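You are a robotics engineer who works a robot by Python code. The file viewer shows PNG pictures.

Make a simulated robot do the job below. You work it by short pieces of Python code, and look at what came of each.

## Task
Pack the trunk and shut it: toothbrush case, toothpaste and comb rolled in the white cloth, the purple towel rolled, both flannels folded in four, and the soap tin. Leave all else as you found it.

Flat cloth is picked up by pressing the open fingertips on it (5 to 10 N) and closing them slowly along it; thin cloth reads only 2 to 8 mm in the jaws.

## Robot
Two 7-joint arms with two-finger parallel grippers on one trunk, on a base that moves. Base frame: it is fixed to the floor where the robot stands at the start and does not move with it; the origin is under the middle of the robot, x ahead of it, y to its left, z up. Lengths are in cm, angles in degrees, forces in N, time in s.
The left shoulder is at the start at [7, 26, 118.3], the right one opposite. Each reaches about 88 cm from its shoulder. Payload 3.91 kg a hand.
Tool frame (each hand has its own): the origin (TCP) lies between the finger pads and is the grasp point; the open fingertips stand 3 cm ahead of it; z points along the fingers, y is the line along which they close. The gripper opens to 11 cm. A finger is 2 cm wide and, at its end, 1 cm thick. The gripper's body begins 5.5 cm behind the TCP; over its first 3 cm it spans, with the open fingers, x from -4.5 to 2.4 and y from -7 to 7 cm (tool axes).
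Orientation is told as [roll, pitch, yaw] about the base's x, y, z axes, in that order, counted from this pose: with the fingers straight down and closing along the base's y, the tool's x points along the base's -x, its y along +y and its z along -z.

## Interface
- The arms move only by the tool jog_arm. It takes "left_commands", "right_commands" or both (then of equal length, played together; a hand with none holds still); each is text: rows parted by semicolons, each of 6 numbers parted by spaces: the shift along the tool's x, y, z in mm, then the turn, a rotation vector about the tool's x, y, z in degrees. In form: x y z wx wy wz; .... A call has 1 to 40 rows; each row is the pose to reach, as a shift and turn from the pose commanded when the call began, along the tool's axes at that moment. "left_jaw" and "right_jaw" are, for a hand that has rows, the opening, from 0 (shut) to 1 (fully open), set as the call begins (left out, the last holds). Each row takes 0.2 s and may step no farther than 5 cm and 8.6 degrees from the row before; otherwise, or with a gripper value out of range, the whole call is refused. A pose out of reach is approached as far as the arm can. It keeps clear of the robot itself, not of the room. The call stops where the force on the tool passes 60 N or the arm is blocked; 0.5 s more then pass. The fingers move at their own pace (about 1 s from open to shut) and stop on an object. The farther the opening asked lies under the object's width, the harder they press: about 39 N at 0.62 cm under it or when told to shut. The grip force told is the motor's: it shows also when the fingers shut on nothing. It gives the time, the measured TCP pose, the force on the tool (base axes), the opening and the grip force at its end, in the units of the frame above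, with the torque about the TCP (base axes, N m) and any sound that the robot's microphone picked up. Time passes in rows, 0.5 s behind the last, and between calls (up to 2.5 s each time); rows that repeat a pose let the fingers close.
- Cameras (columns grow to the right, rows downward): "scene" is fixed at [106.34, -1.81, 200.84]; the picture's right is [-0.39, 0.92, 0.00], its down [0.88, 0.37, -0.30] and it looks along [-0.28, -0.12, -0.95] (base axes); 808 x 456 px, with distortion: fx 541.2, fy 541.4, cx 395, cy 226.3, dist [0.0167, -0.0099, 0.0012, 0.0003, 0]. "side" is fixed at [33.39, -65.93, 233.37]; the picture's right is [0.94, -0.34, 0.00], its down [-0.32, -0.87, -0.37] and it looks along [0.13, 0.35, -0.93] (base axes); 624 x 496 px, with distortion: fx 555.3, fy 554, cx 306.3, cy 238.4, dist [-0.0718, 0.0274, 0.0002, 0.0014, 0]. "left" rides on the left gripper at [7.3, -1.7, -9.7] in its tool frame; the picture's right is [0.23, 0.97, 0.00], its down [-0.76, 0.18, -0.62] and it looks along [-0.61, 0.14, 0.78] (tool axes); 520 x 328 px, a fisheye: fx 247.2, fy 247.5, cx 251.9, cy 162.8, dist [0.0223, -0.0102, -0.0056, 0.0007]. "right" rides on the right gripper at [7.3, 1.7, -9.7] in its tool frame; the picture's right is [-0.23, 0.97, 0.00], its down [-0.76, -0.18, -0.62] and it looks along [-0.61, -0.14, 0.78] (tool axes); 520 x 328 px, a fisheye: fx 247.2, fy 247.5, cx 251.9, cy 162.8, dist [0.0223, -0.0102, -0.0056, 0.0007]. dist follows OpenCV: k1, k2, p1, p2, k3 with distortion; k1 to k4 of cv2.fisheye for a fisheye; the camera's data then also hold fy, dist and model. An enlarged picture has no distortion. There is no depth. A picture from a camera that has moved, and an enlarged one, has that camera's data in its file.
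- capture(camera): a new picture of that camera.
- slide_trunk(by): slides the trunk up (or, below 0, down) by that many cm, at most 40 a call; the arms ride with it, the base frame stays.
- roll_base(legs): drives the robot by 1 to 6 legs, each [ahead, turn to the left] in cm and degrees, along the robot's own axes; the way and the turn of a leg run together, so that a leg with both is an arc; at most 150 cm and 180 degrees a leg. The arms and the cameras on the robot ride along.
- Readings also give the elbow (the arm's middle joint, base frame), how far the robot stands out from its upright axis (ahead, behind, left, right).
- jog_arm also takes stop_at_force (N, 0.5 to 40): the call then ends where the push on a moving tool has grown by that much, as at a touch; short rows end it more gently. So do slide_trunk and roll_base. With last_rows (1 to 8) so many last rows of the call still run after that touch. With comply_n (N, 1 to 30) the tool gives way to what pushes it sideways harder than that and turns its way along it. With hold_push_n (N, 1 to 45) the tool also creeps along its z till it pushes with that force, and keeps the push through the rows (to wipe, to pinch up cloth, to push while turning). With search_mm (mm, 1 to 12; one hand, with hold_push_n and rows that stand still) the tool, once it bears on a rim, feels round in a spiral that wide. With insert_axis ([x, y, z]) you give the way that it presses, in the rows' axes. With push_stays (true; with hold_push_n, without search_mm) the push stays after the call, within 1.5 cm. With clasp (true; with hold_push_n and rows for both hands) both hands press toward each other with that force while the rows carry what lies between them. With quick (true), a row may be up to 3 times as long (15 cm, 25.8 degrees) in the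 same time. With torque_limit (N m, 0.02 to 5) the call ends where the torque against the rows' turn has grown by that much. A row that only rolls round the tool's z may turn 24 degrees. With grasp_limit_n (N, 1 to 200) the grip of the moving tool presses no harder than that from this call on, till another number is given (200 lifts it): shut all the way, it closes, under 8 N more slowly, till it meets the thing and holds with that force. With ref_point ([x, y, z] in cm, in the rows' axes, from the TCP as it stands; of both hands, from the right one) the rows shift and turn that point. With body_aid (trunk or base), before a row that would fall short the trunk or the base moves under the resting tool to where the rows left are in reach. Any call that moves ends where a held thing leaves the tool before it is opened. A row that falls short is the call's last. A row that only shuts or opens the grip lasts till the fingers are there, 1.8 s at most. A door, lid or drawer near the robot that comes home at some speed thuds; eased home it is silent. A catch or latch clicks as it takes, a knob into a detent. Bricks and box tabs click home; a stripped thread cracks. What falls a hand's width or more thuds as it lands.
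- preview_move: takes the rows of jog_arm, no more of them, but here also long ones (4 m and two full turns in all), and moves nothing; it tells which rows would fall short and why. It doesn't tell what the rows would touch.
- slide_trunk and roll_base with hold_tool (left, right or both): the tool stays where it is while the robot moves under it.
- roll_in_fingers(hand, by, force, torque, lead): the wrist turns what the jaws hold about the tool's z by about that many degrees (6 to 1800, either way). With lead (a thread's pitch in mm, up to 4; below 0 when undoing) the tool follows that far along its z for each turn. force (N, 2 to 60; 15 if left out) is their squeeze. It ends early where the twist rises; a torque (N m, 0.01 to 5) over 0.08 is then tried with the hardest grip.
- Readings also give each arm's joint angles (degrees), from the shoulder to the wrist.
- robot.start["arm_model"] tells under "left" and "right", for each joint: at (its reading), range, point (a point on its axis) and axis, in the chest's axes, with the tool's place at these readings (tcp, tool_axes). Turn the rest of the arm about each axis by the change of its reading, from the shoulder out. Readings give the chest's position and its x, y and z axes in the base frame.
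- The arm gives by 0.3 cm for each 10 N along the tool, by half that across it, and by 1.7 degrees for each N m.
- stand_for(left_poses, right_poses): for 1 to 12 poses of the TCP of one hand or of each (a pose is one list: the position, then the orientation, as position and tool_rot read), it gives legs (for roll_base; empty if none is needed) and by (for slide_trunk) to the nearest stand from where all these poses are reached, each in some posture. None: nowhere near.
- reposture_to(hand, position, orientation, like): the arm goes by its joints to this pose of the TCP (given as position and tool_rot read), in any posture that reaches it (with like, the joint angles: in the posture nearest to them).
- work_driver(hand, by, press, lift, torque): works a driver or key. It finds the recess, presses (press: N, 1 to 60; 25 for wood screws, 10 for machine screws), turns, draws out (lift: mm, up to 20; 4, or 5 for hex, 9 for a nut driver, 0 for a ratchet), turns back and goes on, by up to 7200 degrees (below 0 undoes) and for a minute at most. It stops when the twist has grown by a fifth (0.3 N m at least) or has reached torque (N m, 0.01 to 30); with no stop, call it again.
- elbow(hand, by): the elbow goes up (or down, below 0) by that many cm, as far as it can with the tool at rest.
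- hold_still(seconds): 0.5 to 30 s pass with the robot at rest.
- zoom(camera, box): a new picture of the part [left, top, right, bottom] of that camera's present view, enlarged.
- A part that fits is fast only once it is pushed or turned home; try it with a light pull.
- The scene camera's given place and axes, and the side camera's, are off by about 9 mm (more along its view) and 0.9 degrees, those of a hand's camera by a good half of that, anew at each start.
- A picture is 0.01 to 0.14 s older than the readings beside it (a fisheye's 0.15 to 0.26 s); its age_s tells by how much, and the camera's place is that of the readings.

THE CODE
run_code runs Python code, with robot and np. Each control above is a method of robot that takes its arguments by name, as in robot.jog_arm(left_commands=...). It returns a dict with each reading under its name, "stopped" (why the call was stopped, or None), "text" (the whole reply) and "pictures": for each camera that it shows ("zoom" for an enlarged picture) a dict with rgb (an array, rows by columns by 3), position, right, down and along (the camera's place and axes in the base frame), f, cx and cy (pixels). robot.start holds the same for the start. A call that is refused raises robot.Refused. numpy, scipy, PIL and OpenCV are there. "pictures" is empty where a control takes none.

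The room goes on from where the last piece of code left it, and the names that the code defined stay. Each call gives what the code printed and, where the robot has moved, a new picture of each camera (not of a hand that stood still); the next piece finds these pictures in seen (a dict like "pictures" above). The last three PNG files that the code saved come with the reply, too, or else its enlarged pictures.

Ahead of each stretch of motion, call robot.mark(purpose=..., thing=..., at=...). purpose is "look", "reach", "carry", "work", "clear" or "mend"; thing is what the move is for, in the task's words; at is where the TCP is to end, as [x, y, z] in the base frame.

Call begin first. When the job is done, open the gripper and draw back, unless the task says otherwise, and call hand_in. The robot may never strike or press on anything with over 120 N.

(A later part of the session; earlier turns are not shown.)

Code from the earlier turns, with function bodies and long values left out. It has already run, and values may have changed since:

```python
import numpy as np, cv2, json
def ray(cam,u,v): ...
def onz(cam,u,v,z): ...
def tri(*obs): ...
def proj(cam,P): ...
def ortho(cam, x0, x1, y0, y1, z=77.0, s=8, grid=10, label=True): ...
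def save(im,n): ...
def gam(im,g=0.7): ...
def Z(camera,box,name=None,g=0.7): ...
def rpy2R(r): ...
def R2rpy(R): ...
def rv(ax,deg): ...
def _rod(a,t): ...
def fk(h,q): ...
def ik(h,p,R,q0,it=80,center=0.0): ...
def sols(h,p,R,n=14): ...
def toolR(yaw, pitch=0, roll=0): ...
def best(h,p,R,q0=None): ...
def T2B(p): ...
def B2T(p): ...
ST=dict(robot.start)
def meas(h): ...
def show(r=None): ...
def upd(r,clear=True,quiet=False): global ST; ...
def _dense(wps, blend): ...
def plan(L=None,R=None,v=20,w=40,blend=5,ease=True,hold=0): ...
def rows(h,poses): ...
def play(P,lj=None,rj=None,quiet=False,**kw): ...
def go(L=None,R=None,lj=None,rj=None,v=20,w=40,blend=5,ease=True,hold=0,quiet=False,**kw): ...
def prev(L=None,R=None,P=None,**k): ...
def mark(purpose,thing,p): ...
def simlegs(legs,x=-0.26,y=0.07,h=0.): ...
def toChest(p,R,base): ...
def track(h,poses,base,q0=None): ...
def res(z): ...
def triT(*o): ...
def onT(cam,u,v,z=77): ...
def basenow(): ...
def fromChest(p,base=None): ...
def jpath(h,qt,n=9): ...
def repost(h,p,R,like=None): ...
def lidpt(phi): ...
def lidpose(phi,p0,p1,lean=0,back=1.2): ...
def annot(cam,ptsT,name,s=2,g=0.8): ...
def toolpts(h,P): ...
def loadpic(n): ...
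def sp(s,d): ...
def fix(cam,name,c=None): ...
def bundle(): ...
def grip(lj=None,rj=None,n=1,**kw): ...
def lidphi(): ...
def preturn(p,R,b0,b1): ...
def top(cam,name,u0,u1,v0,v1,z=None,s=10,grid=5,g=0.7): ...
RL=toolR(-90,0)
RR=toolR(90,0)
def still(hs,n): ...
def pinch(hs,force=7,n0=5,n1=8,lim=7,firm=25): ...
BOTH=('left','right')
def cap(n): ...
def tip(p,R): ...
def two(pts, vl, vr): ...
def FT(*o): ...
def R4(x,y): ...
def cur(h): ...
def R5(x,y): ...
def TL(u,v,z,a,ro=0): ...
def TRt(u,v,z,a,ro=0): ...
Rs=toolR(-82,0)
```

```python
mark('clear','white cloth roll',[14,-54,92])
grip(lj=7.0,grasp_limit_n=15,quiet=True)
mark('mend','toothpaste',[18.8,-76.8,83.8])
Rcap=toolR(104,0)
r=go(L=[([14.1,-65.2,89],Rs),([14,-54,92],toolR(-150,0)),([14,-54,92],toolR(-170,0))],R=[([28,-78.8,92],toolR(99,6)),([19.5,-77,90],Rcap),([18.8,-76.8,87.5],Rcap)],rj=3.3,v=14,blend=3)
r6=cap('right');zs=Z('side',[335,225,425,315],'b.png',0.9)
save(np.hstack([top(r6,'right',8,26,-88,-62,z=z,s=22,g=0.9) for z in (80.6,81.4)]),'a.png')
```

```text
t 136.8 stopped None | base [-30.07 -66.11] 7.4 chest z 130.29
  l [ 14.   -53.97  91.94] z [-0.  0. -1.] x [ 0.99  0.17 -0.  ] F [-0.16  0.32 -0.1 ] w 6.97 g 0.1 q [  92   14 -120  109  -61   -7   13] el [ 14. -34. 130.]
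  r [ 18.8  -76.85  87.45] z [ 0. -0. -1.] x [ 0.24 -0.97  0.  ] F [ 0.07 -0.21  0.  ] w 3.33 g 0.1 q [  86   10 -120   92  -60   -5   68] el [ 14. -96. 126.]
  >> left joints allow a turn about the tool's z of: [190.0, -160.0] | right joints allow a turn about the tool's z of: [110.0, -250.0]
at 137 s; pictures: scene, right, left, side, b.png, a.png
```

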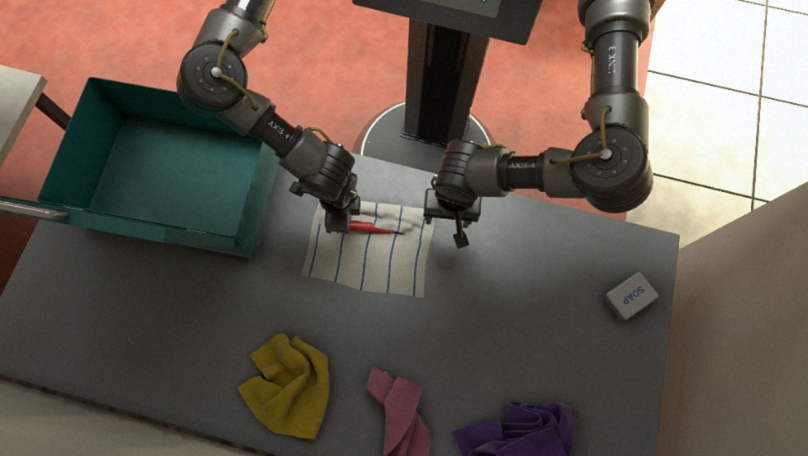

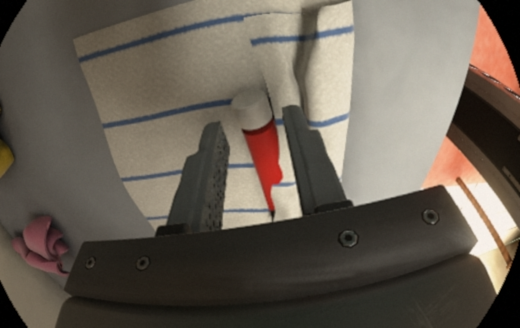

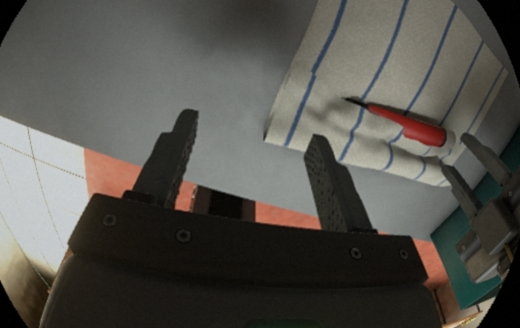

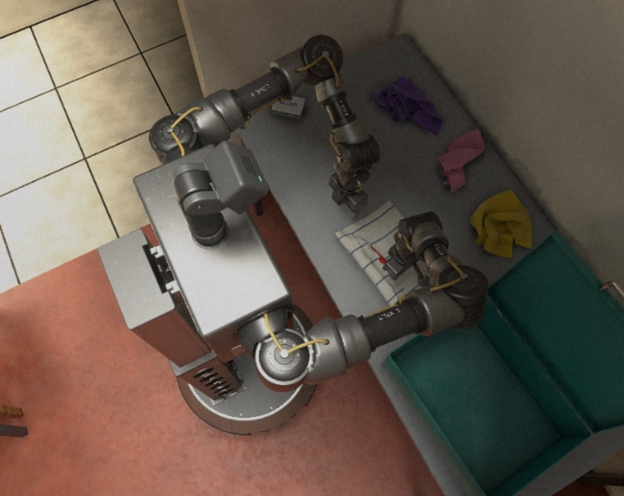

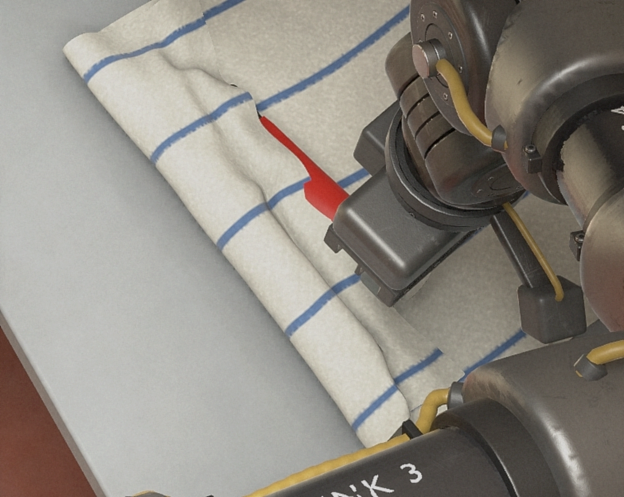

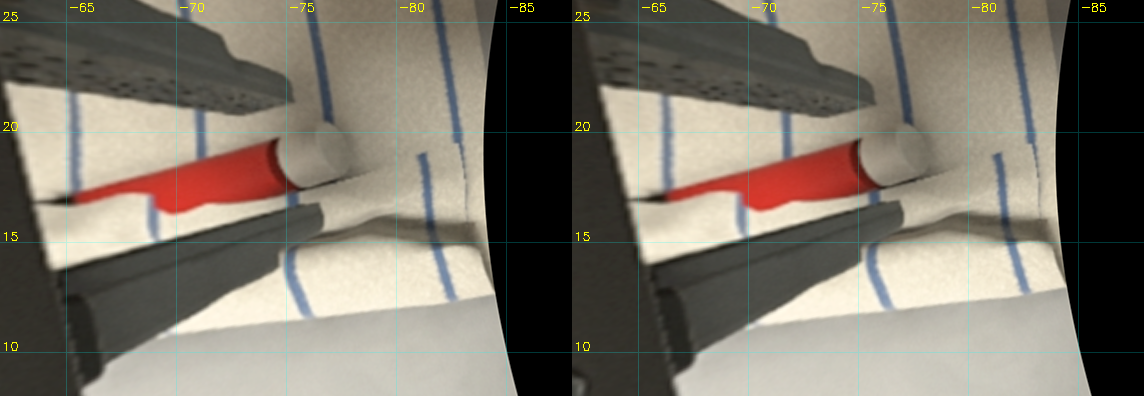

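```python
go(R=[([18.8,-76.3,83.8],Rcap)],v=6,quiet=True)
grip(rj=0,grasp_limit_n=10,quiet=True);print(ST['right_grip_width'],ST['right_finger_force'],ST['right_force'])
mark('mend','toothpaste',[28,-82,87])
go(R=[([20.5,-76.6,84.3],Rcap),([24,-79,85.2],Rcap),([27,-84.5,88],toolR(98,0))],v=8,blend=2,quiet=True)
Rp_=toolR(-174,0)
mark('mend','white cloth edge',[15.6,-69,84])
r=go(L=[([15.6,-69,88],Rp_)],lj=2.8,v=14)
l6=cap('left');save(np.hstack([top(l6,'left',8,24,-82,-58,z=80.7,s=22,g=0.7),top(cap('side'),'side',8,24,-82,-58,z=80.7,s=22,g=0.9)]),'a.png')
```

```text
2.22 9.1 [0.7, -0.5, 0.1]
t 144.3 stopped None | base [-30.07 -66.11] 7.4 chest z 130.04
  l [ 15.69 -69.02  88.05] z [-0.   -0.01 -1.  ] x [ 0.99  0.11 -0.  ] F [-0.13 -0.19 -0.3 ] w 2.98 g 0.0 q [  87   -9 -120   84  -60    0    9] el [ 14. -49. 126.]
  r [ 26.95 -84.41  88.02] z [ 0. -0. -1.] x [ 0.14 -0.99  0.  ] F [ 0.17 -0.22 -0.2 ] w 2.2 g 8.3 q [  88   16 -122   77  -58    4   56] el [  14. -100.  127.]
  >> left joints allow a turn about the tool's z of: [190.0, -170.0]
at 144 s; pictures: scene, right, left, side, a.png
```

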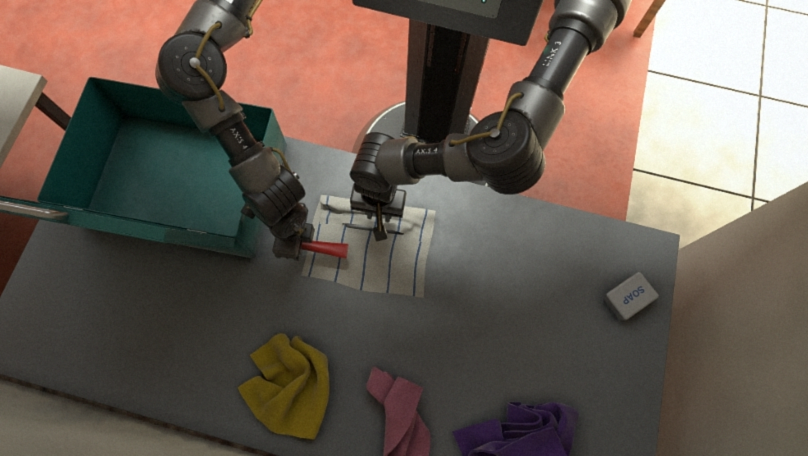

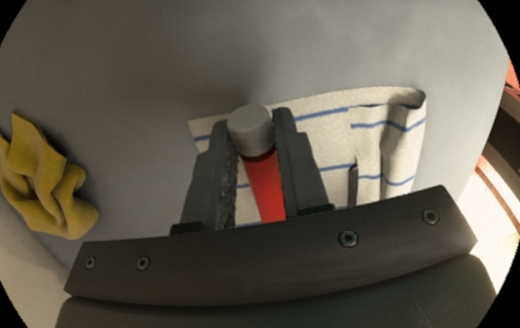

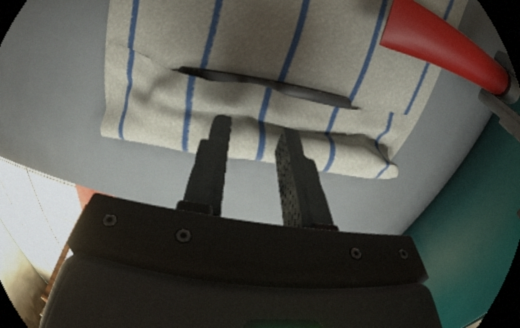

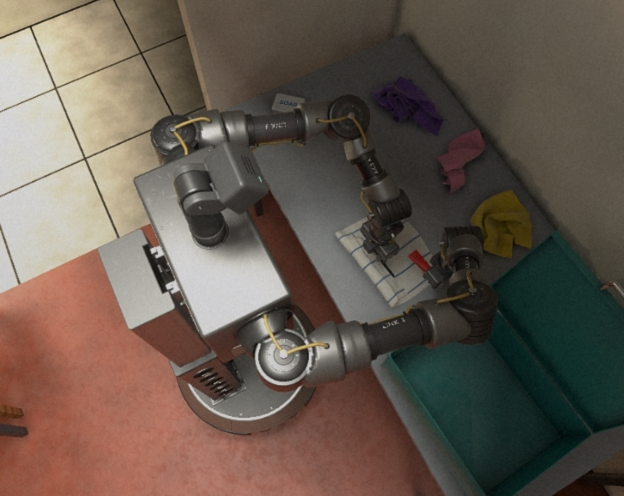

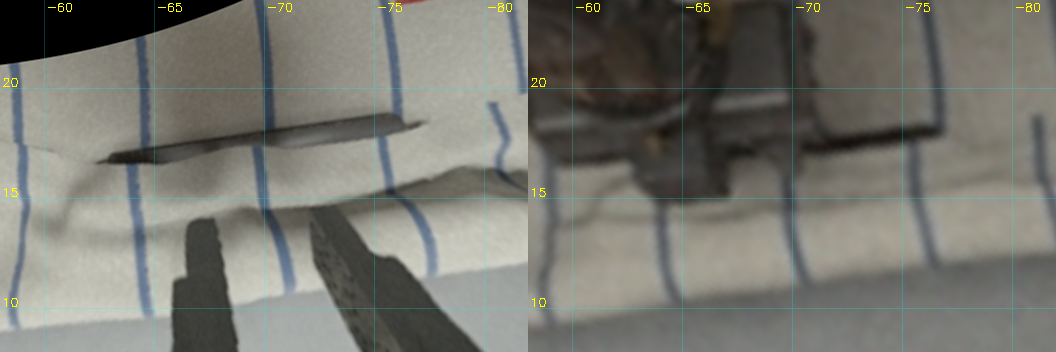

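```python
Rp_=toolR(-173.2,0)
go(L=[([16.0,-69,84.0],Rp_)],v=6,quiet=True)
r=pinch(('left',),force=5,n0=5,n1=5,lim=15)
p,_=cur('left')
r=go(L=[([15.8,-69,85.5],Rp_),([14.6,-69.2,87.6],Rp_)],v=4,blend=1,grasp_limit_n=25)
```

```text
pressed [('left', np.float64(83.47), 5.2)]
closed [('left', np.float64(83.46), 5.7, 0.19, 16.6)]
t 151.9 stopped None | base [-30.07 -66.11] 7.4 chest z 130.25
  l [ 14.66 -69.14  87.62] z [-0.01  0.   -1.  ] x [ 0.99  0.12 -0.01] F [-0.09  0.11 -0.1 ] w 0.17 g 22.8 q [  84   -8 -116   84  -64   -3    9] el [ 14. -48. 125.]
  r [ 26.96 -84.42  88.05] z [ 0. -0. -1.] x [ 0.14 -0.99  0.  ] F [ 0.12 -0.62 -0.8 ] w 2.19 g 8.0 q [  87   16 -122   77  -58    4   56] el [  14. -100.  127.]
  >> left joints allow a turn about the tool's z of: [200.0, -170.0]
at 152 s; pictures: scene, left, side
```

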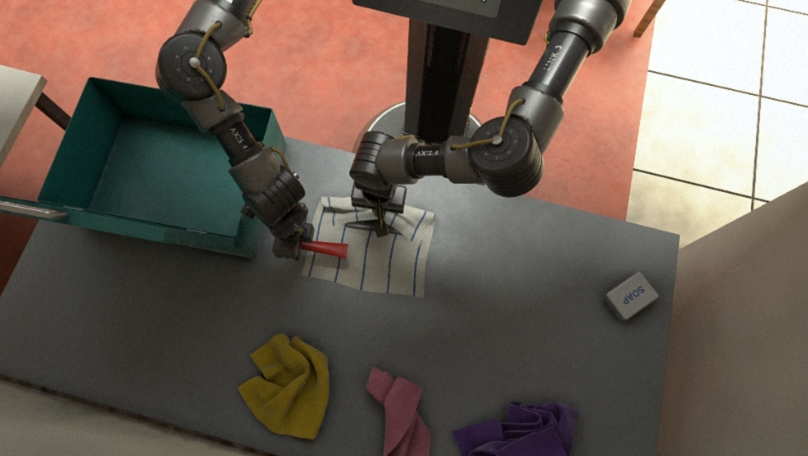

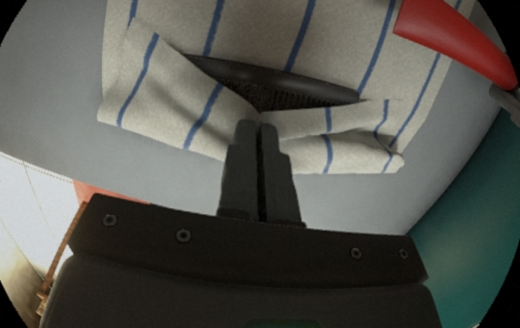

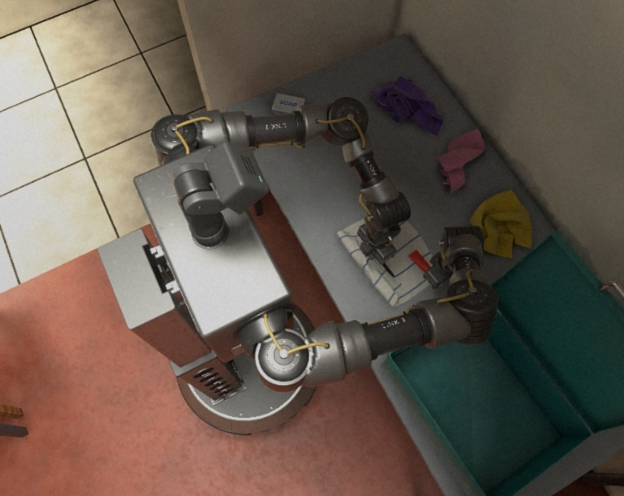

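```python
Rh=rv([0,0,1],6.8)@toolR(180,35,-22)
w=tip([12.9,-69.4,86.2],Rh)
P=plan(L=[w],v=5,w=30)
rr=robot.preview_move(left_commands=rows('left',P['left']));print(rr['text'])
if 'every row' in rr['text']: play(P)
zc=Z('scene',[310,180,450,260],'a.png',0.8);zs=Z('side',[335,225,425,315],'b.png',0.9)
```

```text
every row is in reach
t 154.2 stopped None | base [-30.07 -66.11] 7.4 chest z 130.32
  l [ 11.01 -68.67  88.41] z [ 0.61 -0.24 -0.76] x [0.79 0.31 0.54] F [0.13 0.19 0.  ] w 0.17 g 23.2 q [  78  -11 -126  111  -74  -62   53] el [ 12. -50. 121.]
  r [ 26.95 -84.42  88.05] z [ 0. -0. -1.] x [ 0.14 -0.99  0.  ] F [ 0.06 -0.31 -0.6 ] w 2.19 g 7.9 q [  87   16 -122   77  -58    4   56] el [  14. -100.  127.]
  >> left joints allow a turn about the tool's z of: [230.0, -130.0]
at 154 s; pictures: scene, left, side, a.png, b.png
```

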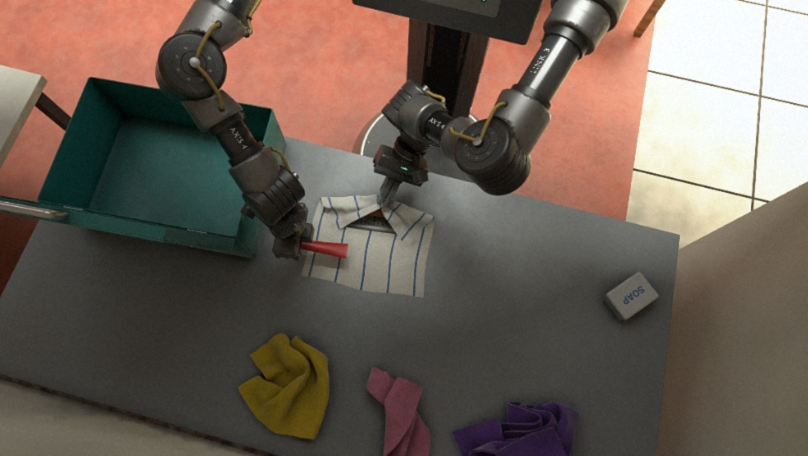

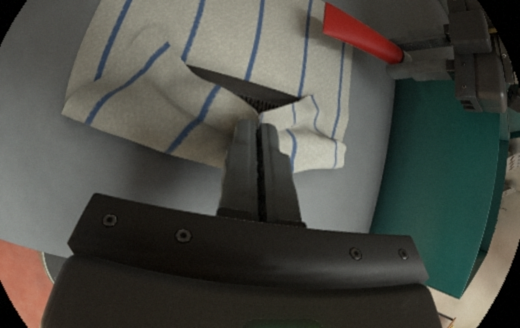

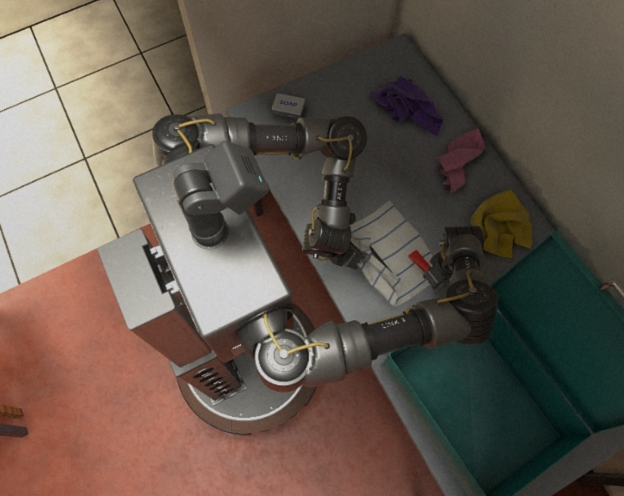

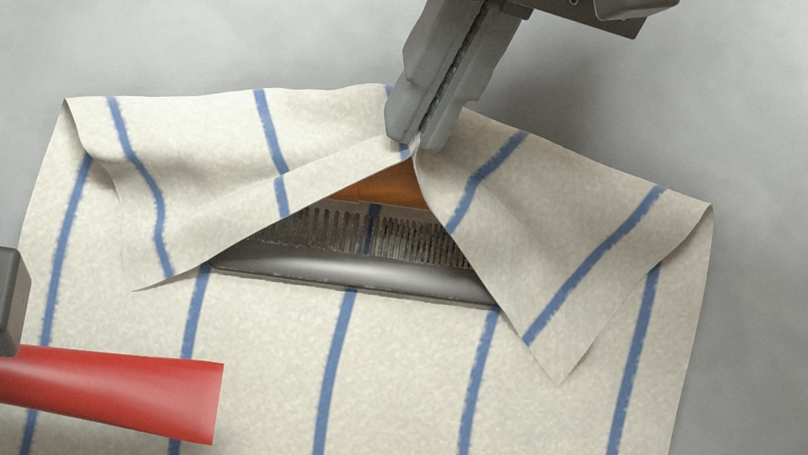

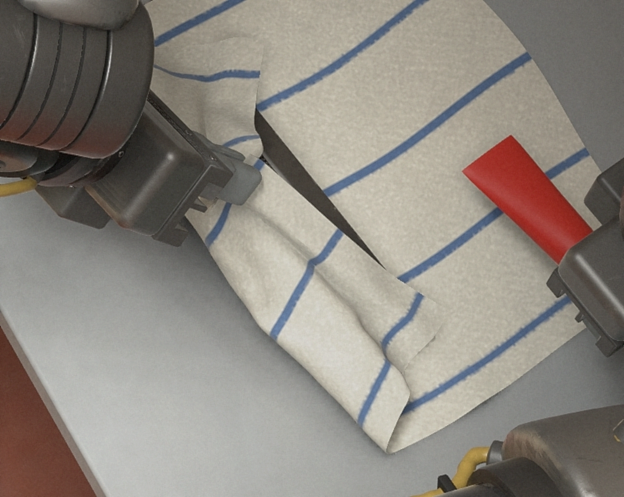

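```python
for nm,a,b in (('s5',(169,276),(421,294)),('s4',(285,217),(341,232)),('s2',(449,231),(259,138)),('s1',(525,343),(259,74)),('tailF',(212,444),(513,136)),('tailN',(223,363),(463,172)),('cornerR',(134,290),(440,305))):
    print(nm,FT((zc,'scene',*a),(zs,'side',*b)))
print(onT(fix(zc,'scene'),212,268,80.4),onT(fix(zc,'scene'),495,305,80.4),'case front',onT(fix(zc,'scene'),380,203,80.9),cur('right')[0])
```

```text
s5 (array([ 19.57, -77.94,  80.18]), [0.03, 0.03])
s4 (array([ 16.68, -73.69,  83.07]), [0.01, 0.01])
s2 (array([ 15.42, -67.16,  83.12]), [0.01, 0.01])
s1 (array([ 18.18, -63.07,  79.98]), [0.03, 0.03])
tailF (array([ 26.9 , -73.48,  84.6 ]), [0.07, 0.07])
tailN (array([ 23.59, -74.03,  84.49]), [0.01, 0.01])
cornerR (array([ 20.36, -79.03,  79.89]), [0.23, 0.23])
[ 18.82 -76.33  80.4 ] [ 17.1 -64.7  80.4] case front [ 14.34 -70.44  80.9 ] [ 26.95 -84.42  88.05]
at 154 s; pictures: none, as the robot has not moved
```

```python
p0,R0_=cur('right');tt=R0_.T@(np.array([25.25,-73.75,84.55])-p0)
def tubepose(t,yaw,pit):
    Rm=rv([0,0,1],yaw)@toolR(90,pit);return (np.array(t)-Rm@tt,Rm)
Rp=[tubepose([20.5,-69.5,81.6],28,-14),tubepose([15.7,-66.4,81.2],21,-18),tubepose([15.3,-63.9,81.15],13,-20),tubepose([15.2,-62.3,81.1],7.5,-20),tubepose([15.2,-62.3,80.8],7.5,-20)]
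print([w[0] for w in Rp])
P=plan(R=Rp,v=5,w=20,blend=1)
rr=robot.preview_move(right_commands=rows('right',P['right']));print(len(P['right']),rr['text'])
if 'every row' in rr['text']:
    mark('mend','toothpaste',Rp[-1][0]);play(P)
    zc=Z('scene',[310,180,450,260],'a.png',0.8);zs=Z('side',[335,225,425,315],'b.png',0.9)
```

```text
[array([ 26.49, -78.56,  84.91]), array([ 20.76, -76.04,  84.43]), array([ 19.08, -74.13,  84.33]), array([ 17.98, -72.84,  84.28]), array([ 17.98, -72.84,  83.98])]
19 every row is in reach
t 158.5 stopped None | base [-30.07 -66.11] 7.4 chest z 130.32
  l [ 11.02 -68.67  88.39] z [ 0.61 -0.24 -0.76] x [0.79 0.31 0.54] F [0.32 0.16 0.1 ] w 0.17 g 22.7 q [  78  -11 -126  111  -74  -62   53] el [ 12. -50. 121.]
  r [ 17.96 -72.86  83.99] z [-0.34 -0.04 -0.94] x [ 0.13 -0.99 -0.01] F [-0.01 -0.81 -0.3 ] w 2.19 g 7.9 q [  78   -3 -119   61  -70   20   58] el [ 13. -88. 121.]
  >> right joints allow a turn about the tool's z of: [120.0, -250.0]
at 159 s; pictures: scene, right, side, a.png, b.png
```

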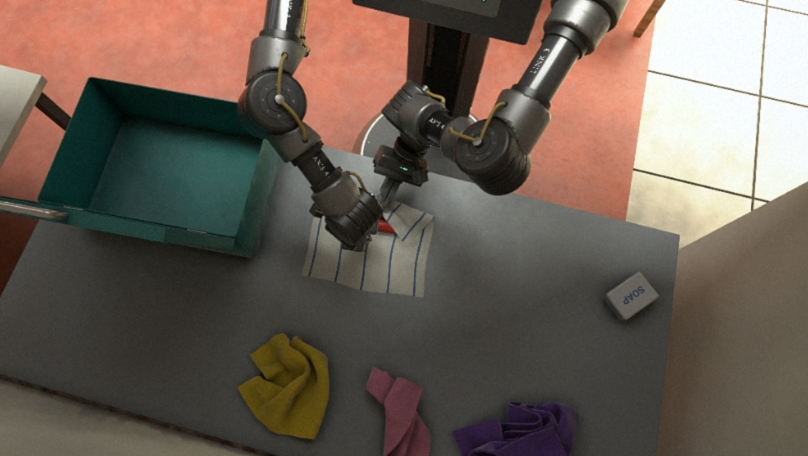

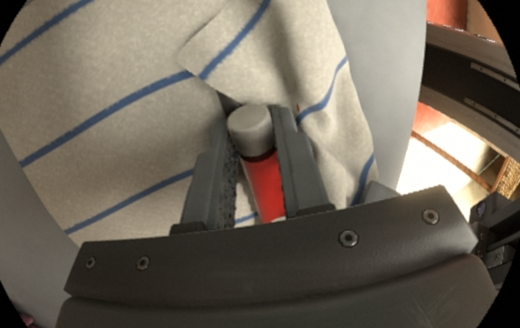

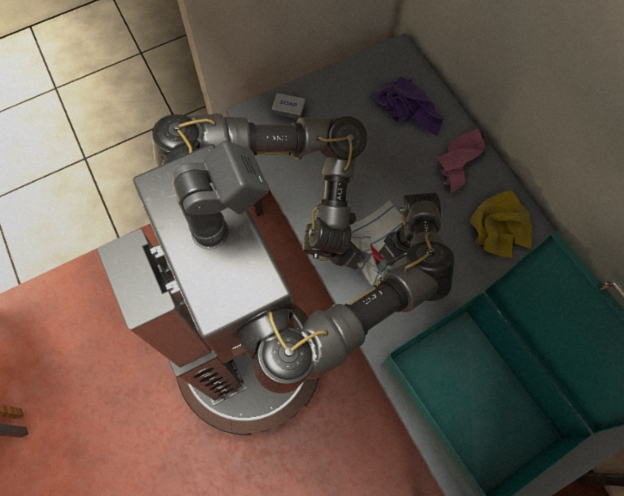

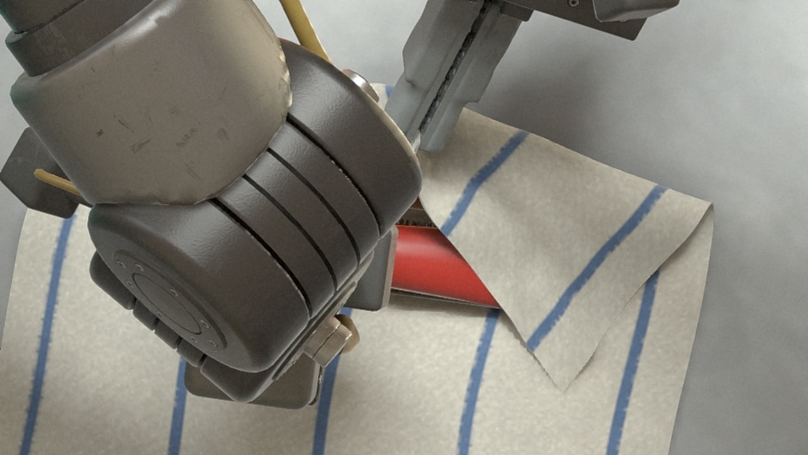

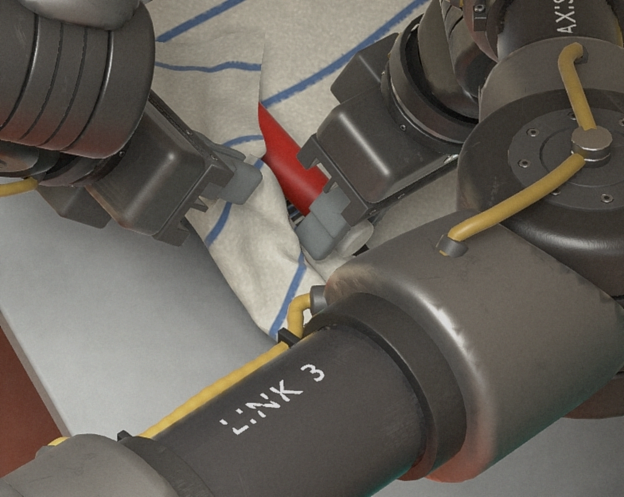

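```python
mark('clear','toothpaste',[29,-82,90])
grip(rj=2.85,quiet=True)
p,R=cur('right')
go(R=[(p-R[:,2]*5,R),([29.5,-82,91],toolR(97,5))],v=12,blend=3,quiet=True)
mark('work','white cloth',[17.3,-69.2,86])
Q7=rv([0,0,1],6.8)
r=go(L=[tip([15.2,-69.3,85.3],Q7@toolR(180,15,-8)),tip([17.2,-69.2,83.0],Q7@toolR(180,-5,0))],v=5,w=30,blend=2)
zs=Z('side',[335,225,425,315],'b.png',0.9)
```

```text
t 164.0 stopped None | base [-30.07 -66.11] 7.4 chest z 130.37
  l [ 17.46 -69.2   86.1 ] z [-0.08 -0.02 -1.  ] x [ 0.99  0.12 -0.08] F [-0.11 -0.09  0.  ] w 0.17 g 22.7 q [  82   -9 -118   72  -62    5    0] el [ 13. -49. 124.]
  r [ 29.56 -82.03  91.02] z [ 0.09  0.01 -1.  ] x [ 0.13 -0.99  0.  ] F [ 0.05 -0.41  0.1 ] w 2.89 g 0.0 q [  88   14 -117   76  -60    1   56] el [ 14. -99. 128.]
  >> left joints allow a turn about the tool's z of: [190.0, -180.0]
at 164 s; pictures: scene, right, left, side, b.png
```

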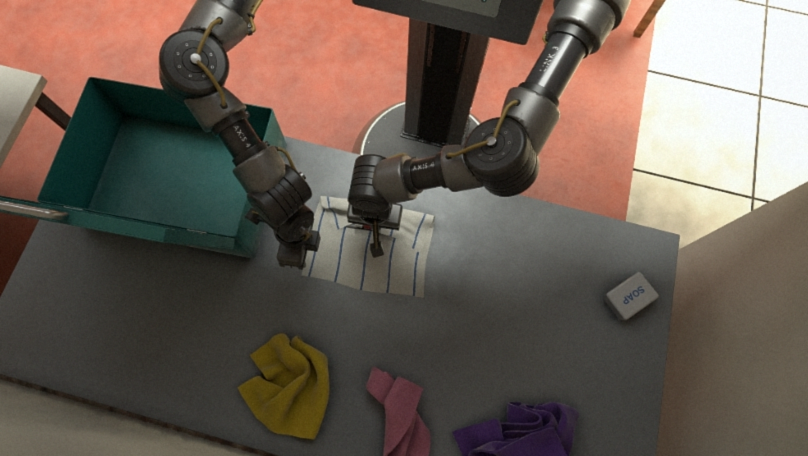

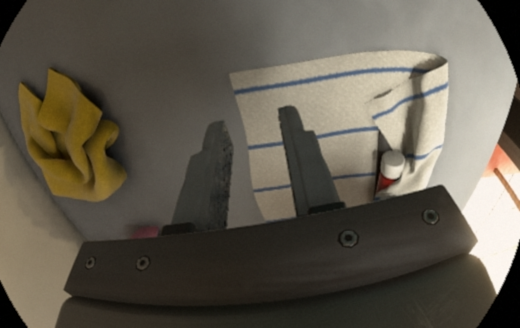

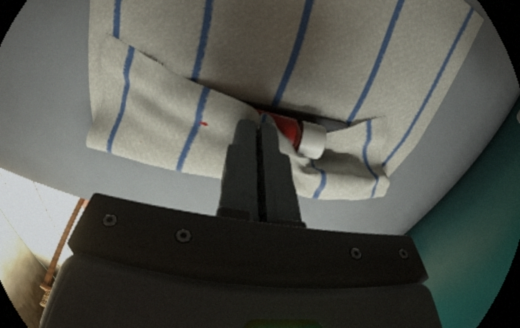

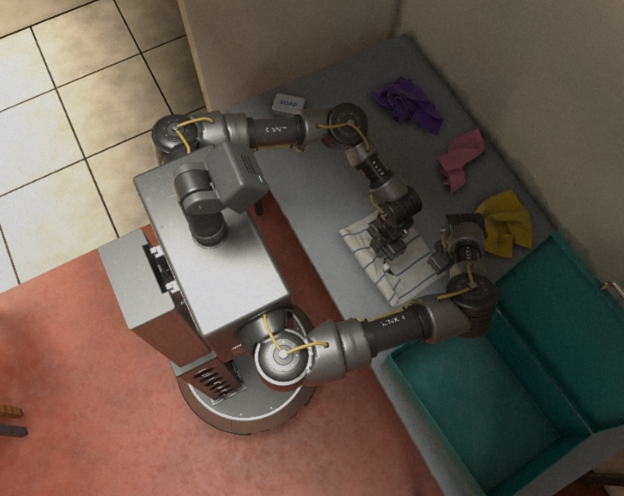

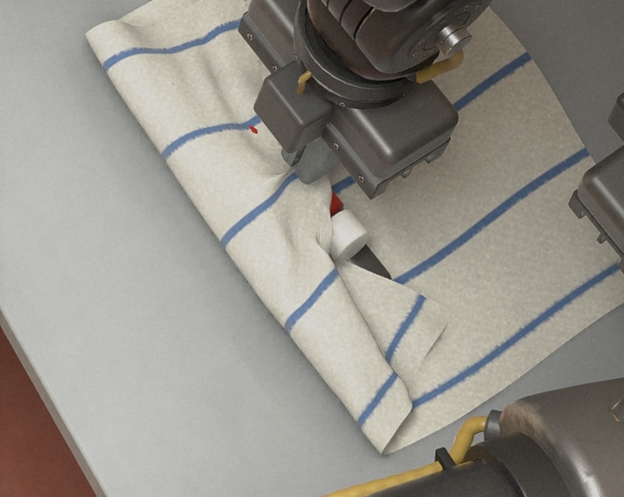

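```python
mark('clear','white cloth',[17.3,-68,91])
grip(lj=2.4,quiet=True)
mark('reach','white cloth far edge',[29.1,-60.3,83.2])
RL7=toolR(-84,0);RR7=toolR(96,0)
r=go(L=[([17.5,-69.2,90],Q7@toolR(180,-5,0)),([25,-61,90],toolR(-115,0)),([29.0,-60.3,86],RL7)],R=[([29.6,-82,91],toolR(97,4)),([30.3,-80,90],RR7),([30.5,-77.2,86],RR7)],rj=2.4,v=14,blend=3)
save(np.hstack([top(cap(h),h,6,36,-86,-52,s=16) for h in('left','right')]),'a.png')
```

```text
t 167.7 stopped None | base [-30.07 -66.11] 7.4 chest z 130.18
  l [ 28.96 -60.32  85.9 ] z [-0.01  0.   -1.  ] x [-0.1   0.99  0.01] F [ 0.26 -0.34  0.2 ] w 2.38 g 0.1 q [  77   -3 -106   48  -70    0   59] el [ 13. -45. 121.]
  r [ 30.45 -77.21  85.91] z [ 0. -0. -1.] x [ 0.1  -0.99  0.  ] F [-0.08 -0.59  0.2 ] w 2.3 g 0.0 q [  82    2 -120   55  -61   10   51] el [ 14. -91. 123.]
  >> left joints allow a turn about the tool's z of: [260.0, -130.0] | right joints allow a turn about the tool's z of: [140.0, -240.0]
at 168 s; pictures: scene, right, left, side, a.png
```

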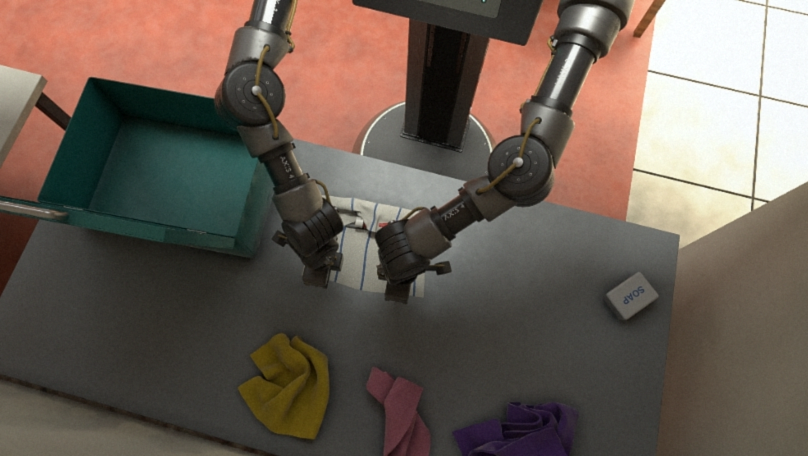

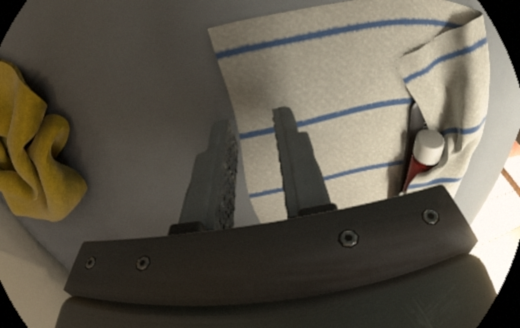

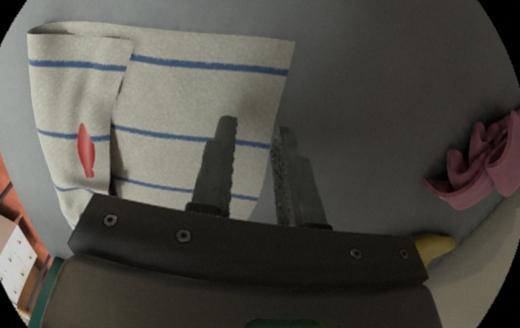

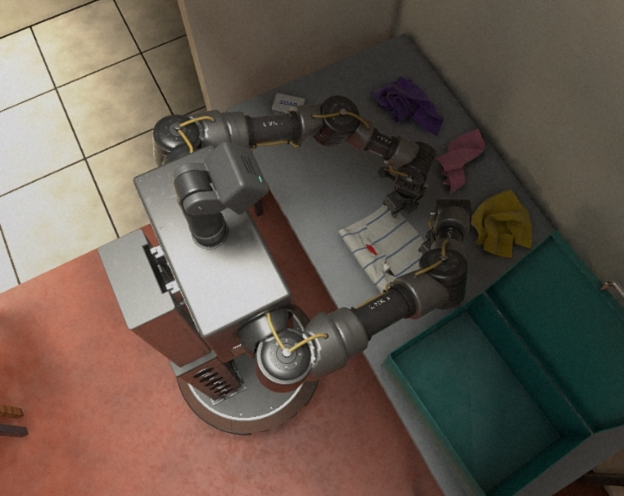

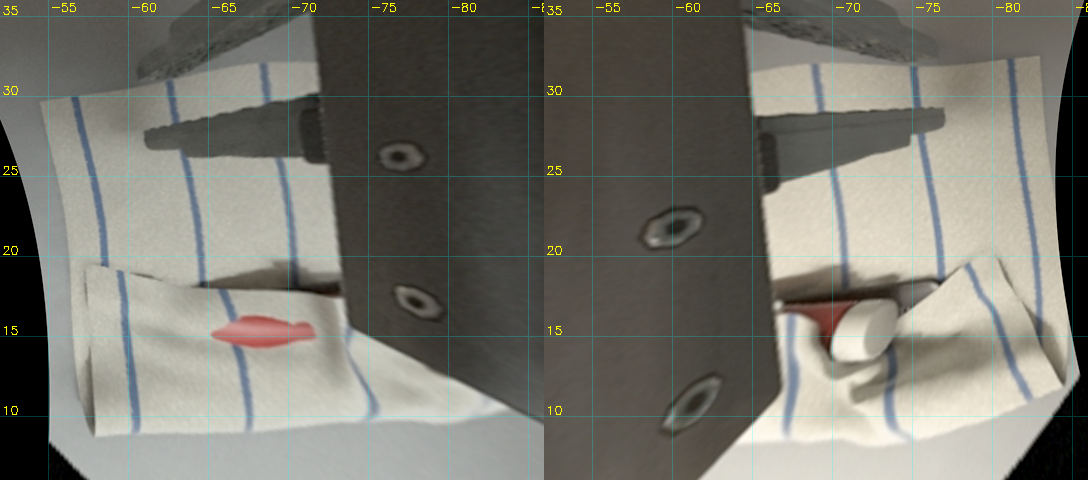

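```python
go(L=[([29.05,-60.3,83.25],RL7)],R=[([30.45,-77.2,83.25],RR7)],v=6,quiet=True)
mark('work','white cloth far edge',[29.05,-60.3,83.1])
r=pinch(BOTH,force=7,n0=4,n1=5,lim=7)
r=play(still(BOTH,1),lj=0,rj=0,grasp_limit_n=25,quiet=True);print(ST['left_grip_width'],ST['right_grip_width'])
save(np.hstack([top(cap(h),h,6,36,-86,-52,s=14) for h in('left','right','side')]),'a.png')
```

```text
pressed [('left', np.float64(82.89), 7.4), ('right', np.float64(82.9), 6.6)]
closed [('left', np.float64(82.95), 5.2, 0.17, 16.8), ('right', np.float64(82.85), 8.4, 0.19, 9.1)]
0.15 0.17
at 174 s; pictures: scene, right, left, side, a.png
```

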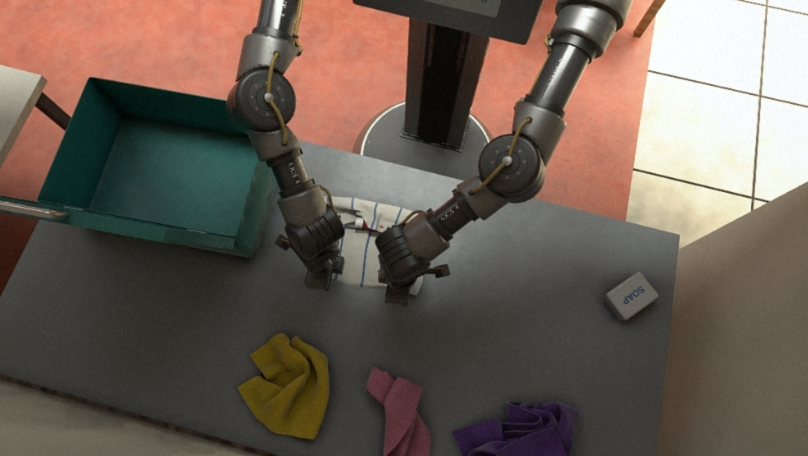

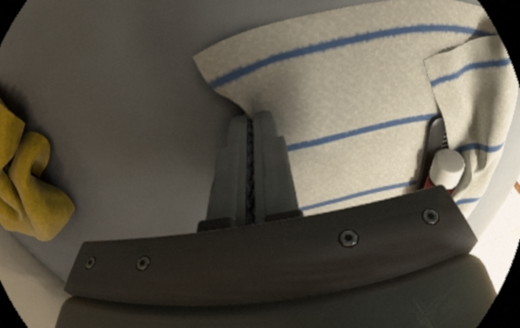

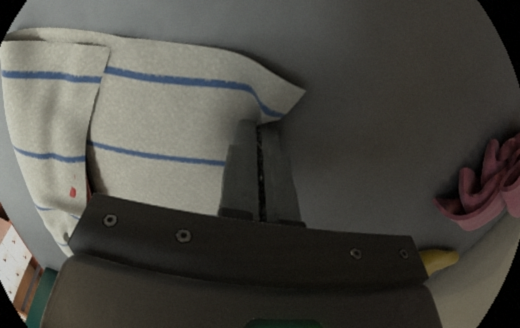

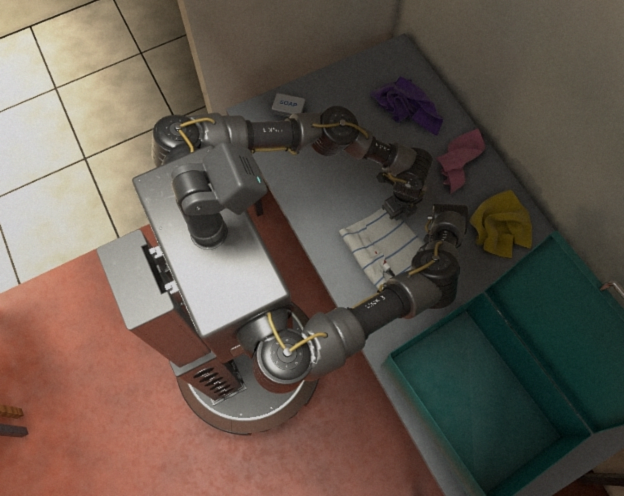

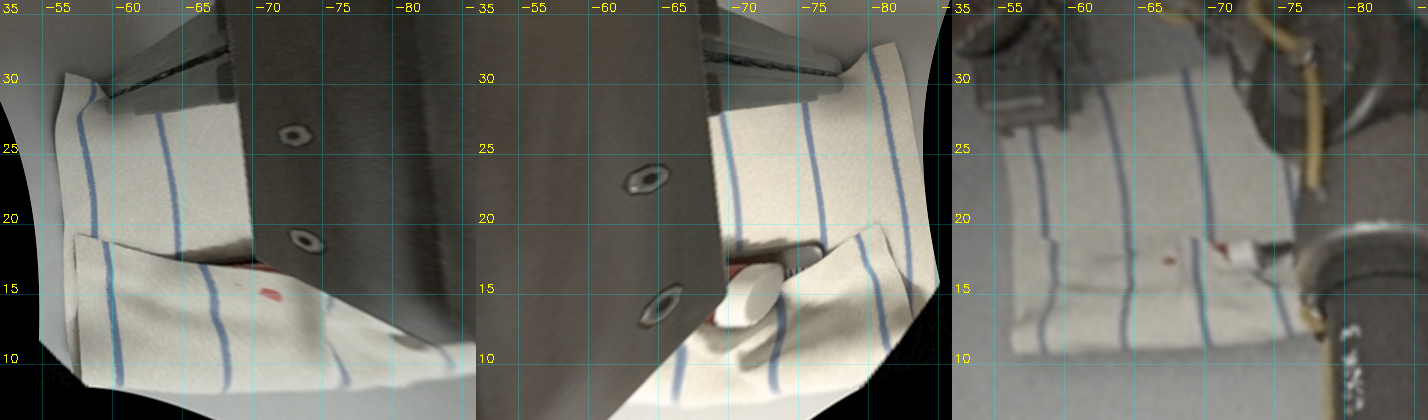

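```python
def twoY(pts,pl,pr,yaw,inw=0.0):
    # pts: (s,z,pitch): s along the turned u axis from the start tips pl, pr
    Q=rv([0,0,1],yaw);d=Q[:,0];n=Q[:,1]
    return dict(L=[tip([*(np.array(pl)+d[:2]*s-n[:2]*inw),z],Q@toolR(-90,a)) for s,z,a in pts],R=[tip([*(np.array(pr)+d[:2]*s+n[:2]*inw),z],Q@toolR(90,a)) for s,z,a in pts])
def chk(P):
    n=len(next(iter(P.values())));idx=np.unique(np.linspace(0,n-1,min(n,40)).round().astype(int))
    t=robot.preview_move(**{h+'_commands':rows(h,[P[h][i] for i in idx]) for h in P})['text']
    ok='every row' in t
    if not ok: print(n,t)
    return ok
W=twoY([(-0.8,82,4),(-4,86.3,14),(-10,89,27),(-16,88.5,39),(-20.5,85.3,47),(-22.6,82.3,50)],(29.05,-60.3),(30.45,-77.2),6,0.1)
P=plan(**W,v=8,w=25,blend=2.5)
if chk(P):
    mark('work','white cloth roll',W['L'][-1][0]);play(P)
    zc=Z('scene',[310,165,450,255],'a.png',0.8)
```

```text
21 left hand would fall short: row 15, 16, 17, 18, 19, 20, 21 (row 15: joint 2, 5 at its end (1 is at the shoulder); short by 1.3 cm and 2.0 degrees; another posture of the arm reaches the last pose; with body_aid the robot looks for a place from which the rows are in reach)
right hand would fall short: row 14, 15, 16, 17, 18, 19, 20, 21 (row 14: the arm would meet the other arm; short by 1.0 cm and 2.0 degrees; another posture of the arm reaches the last pose; with body_aid the robot looks for a place from which the rows are in reach)
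at 174 s; pictures: scene, side
```

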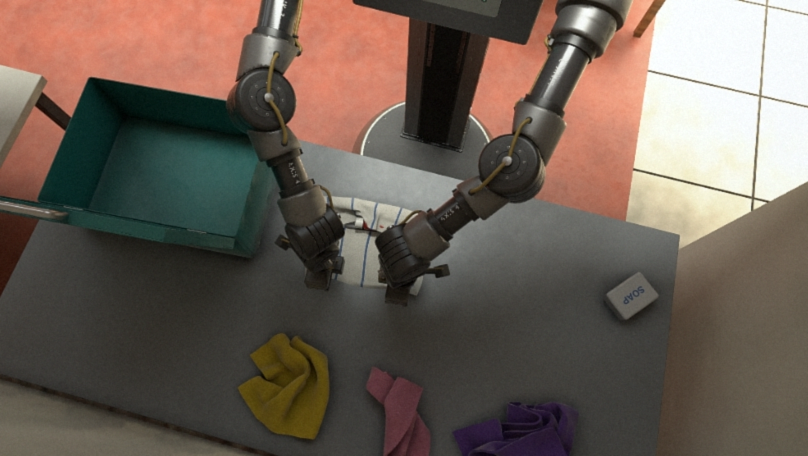

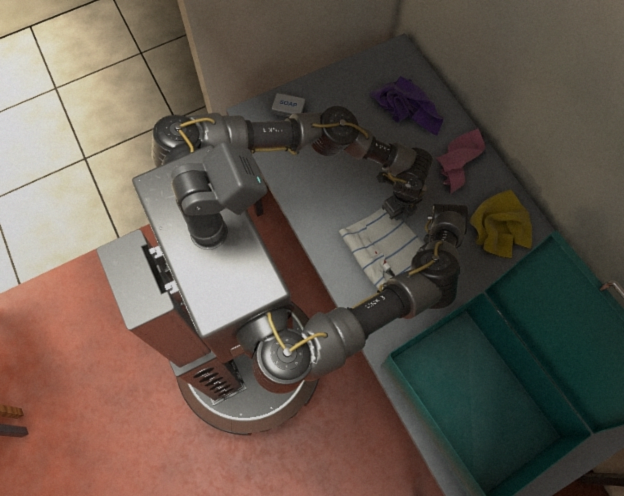

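```python
def twoY(pts,pl,pr,yaw,inw=0.0):
    Q=rv([0,0,1],yaw);d=Q[:,0];n=Q[:,1];L=[];R=[]
    for pt in pts:
        s,z,a=pt[:3];ln=pt[3] if len(pt)>3 else 0
        Rl=Q@rv([0,1,0],-a)@rv([1,0,0],-ln)@RL;Rr=Q@rv([0,1,0],-a)@rv([1,0,0],ln)@RR
        L.append(tip([*(np.array(pl)+d[:2]*s-n[:2]*inw),z],Rl));R.append(tip([*(np.array(pr)+d[:2]*s+n[:2]*inw),z],Rr))
    return dict(L=L,R=R)
good=None
for pe,ln in ((50,12),(45,12),(40,12),(40,6),(35,10),(30,8),(25,5)):
    W=twoY([(-0.8,82,0.08*pe,0),(-4,86.3,0.28*pe,0.3*ln),(-10,89,0.5*pe,0.7*ln),(-16,88.5,0.7*pe,ln),(-20.5,85.3,0.9*pe,ln),(-22.6,82.3,pe,ln)],(29.05,-60.3),(30.45,-77.2),6,0.15)
    P=plan(**W,v=8,w=25,blend=2.5);print(pe,ln)
    if chk(P): good=P;break
if good:
    mark('work','white cloth roll',W['L'][-1][0]);play(good)
    zc=Z('scene',[310,165,450,255],'a.png',0.8)
```

```text
50 12
21 left hand would fall short: row 16, 17, 18, 19, 20, 21 (row 16: joint 2, 5 at its end (1 is at the shoulder); short by 0.6 cm and 1.0 degrees; another posture of the arm reaches the last pose; with body_aid the robot looks for a place from which the rows are in reach)
45 12
21 left hand would fall short: row 17, 18, 19, 20, 21 (row 17: joint 2, 5 at its end (1 is at the shoulder); short by 0.6 cm and 1.0 degrees; another posture of the arm reaches the last pose; with body_aid the robot looks for a place from which the rows are in reach)
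40 12
21 left hand would fall short: row 19, 20, 21 (row 19: joint 2, 5 at its end (1 is at the shoulder); short by 1.6 cm and 2.0 degrees; another posture of the arm reaches the last pose; with body_aid the robot looks for a place from which the rows are in reach)
40 6
21 left hand would fall short: row 18, 19, 20, 21 (row 18: joint 2, 5 at its end (1 is at the shoulder); short by 0.9 cm and 1.0 degrees; another posture of the arm reaches the last pose; with body_aid the robot looks for a place from which the rows are in reach)
right hand would fall short: row 19, 20, 21 (row 19: joint 3, 5 at its end (1 is at the shoulder); short by 0.5 cm and 1.0 degrees; another posture of the arm reaches the last pose; with body_aid the robot looks for a place from which the rows are in reach)
35 10
21 left hand would fall short: row 21 (row 21: joint 2, 5 at its end (1 is at the shoulder); short by 0.7 cm and 1.0 degrees; another posture of the arm reaches the last pose; with body_aid the robot looks for a place from which the rows are in reach)
30 8
t 178.4 stopped None | base [-30.07 -66.11] 7.4 chest z 130.27
  l [  5.09 -62.6   84.74] z [ 0.51 -0.09 -0.85] x [-0.03  0.99 -0.12] F [ 0.59 -3.2   0.  ] w 0.13 g 24.2 q [  76  -17 -136  117  -83  -54  152] el [ 11. -53. 120.]
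  r [  6.52 -80.08  84.88] z [ 0.47  0.19 -0.86] x [ 0.18 -0.98 -0.12] F [0.43 2.47 0.2 ] w 0.15 g 21.8 q [  69   25 -122  127  -50  -68   76] el [   9. -106.  116.]
  >> left joints allow a turn about the tool's z of: [320.0, -20.0] | right joints allow a turn about the tool's z of: [110.0, -260.0]
at 178 s; pictures: scene, right, left, side, a.png
```

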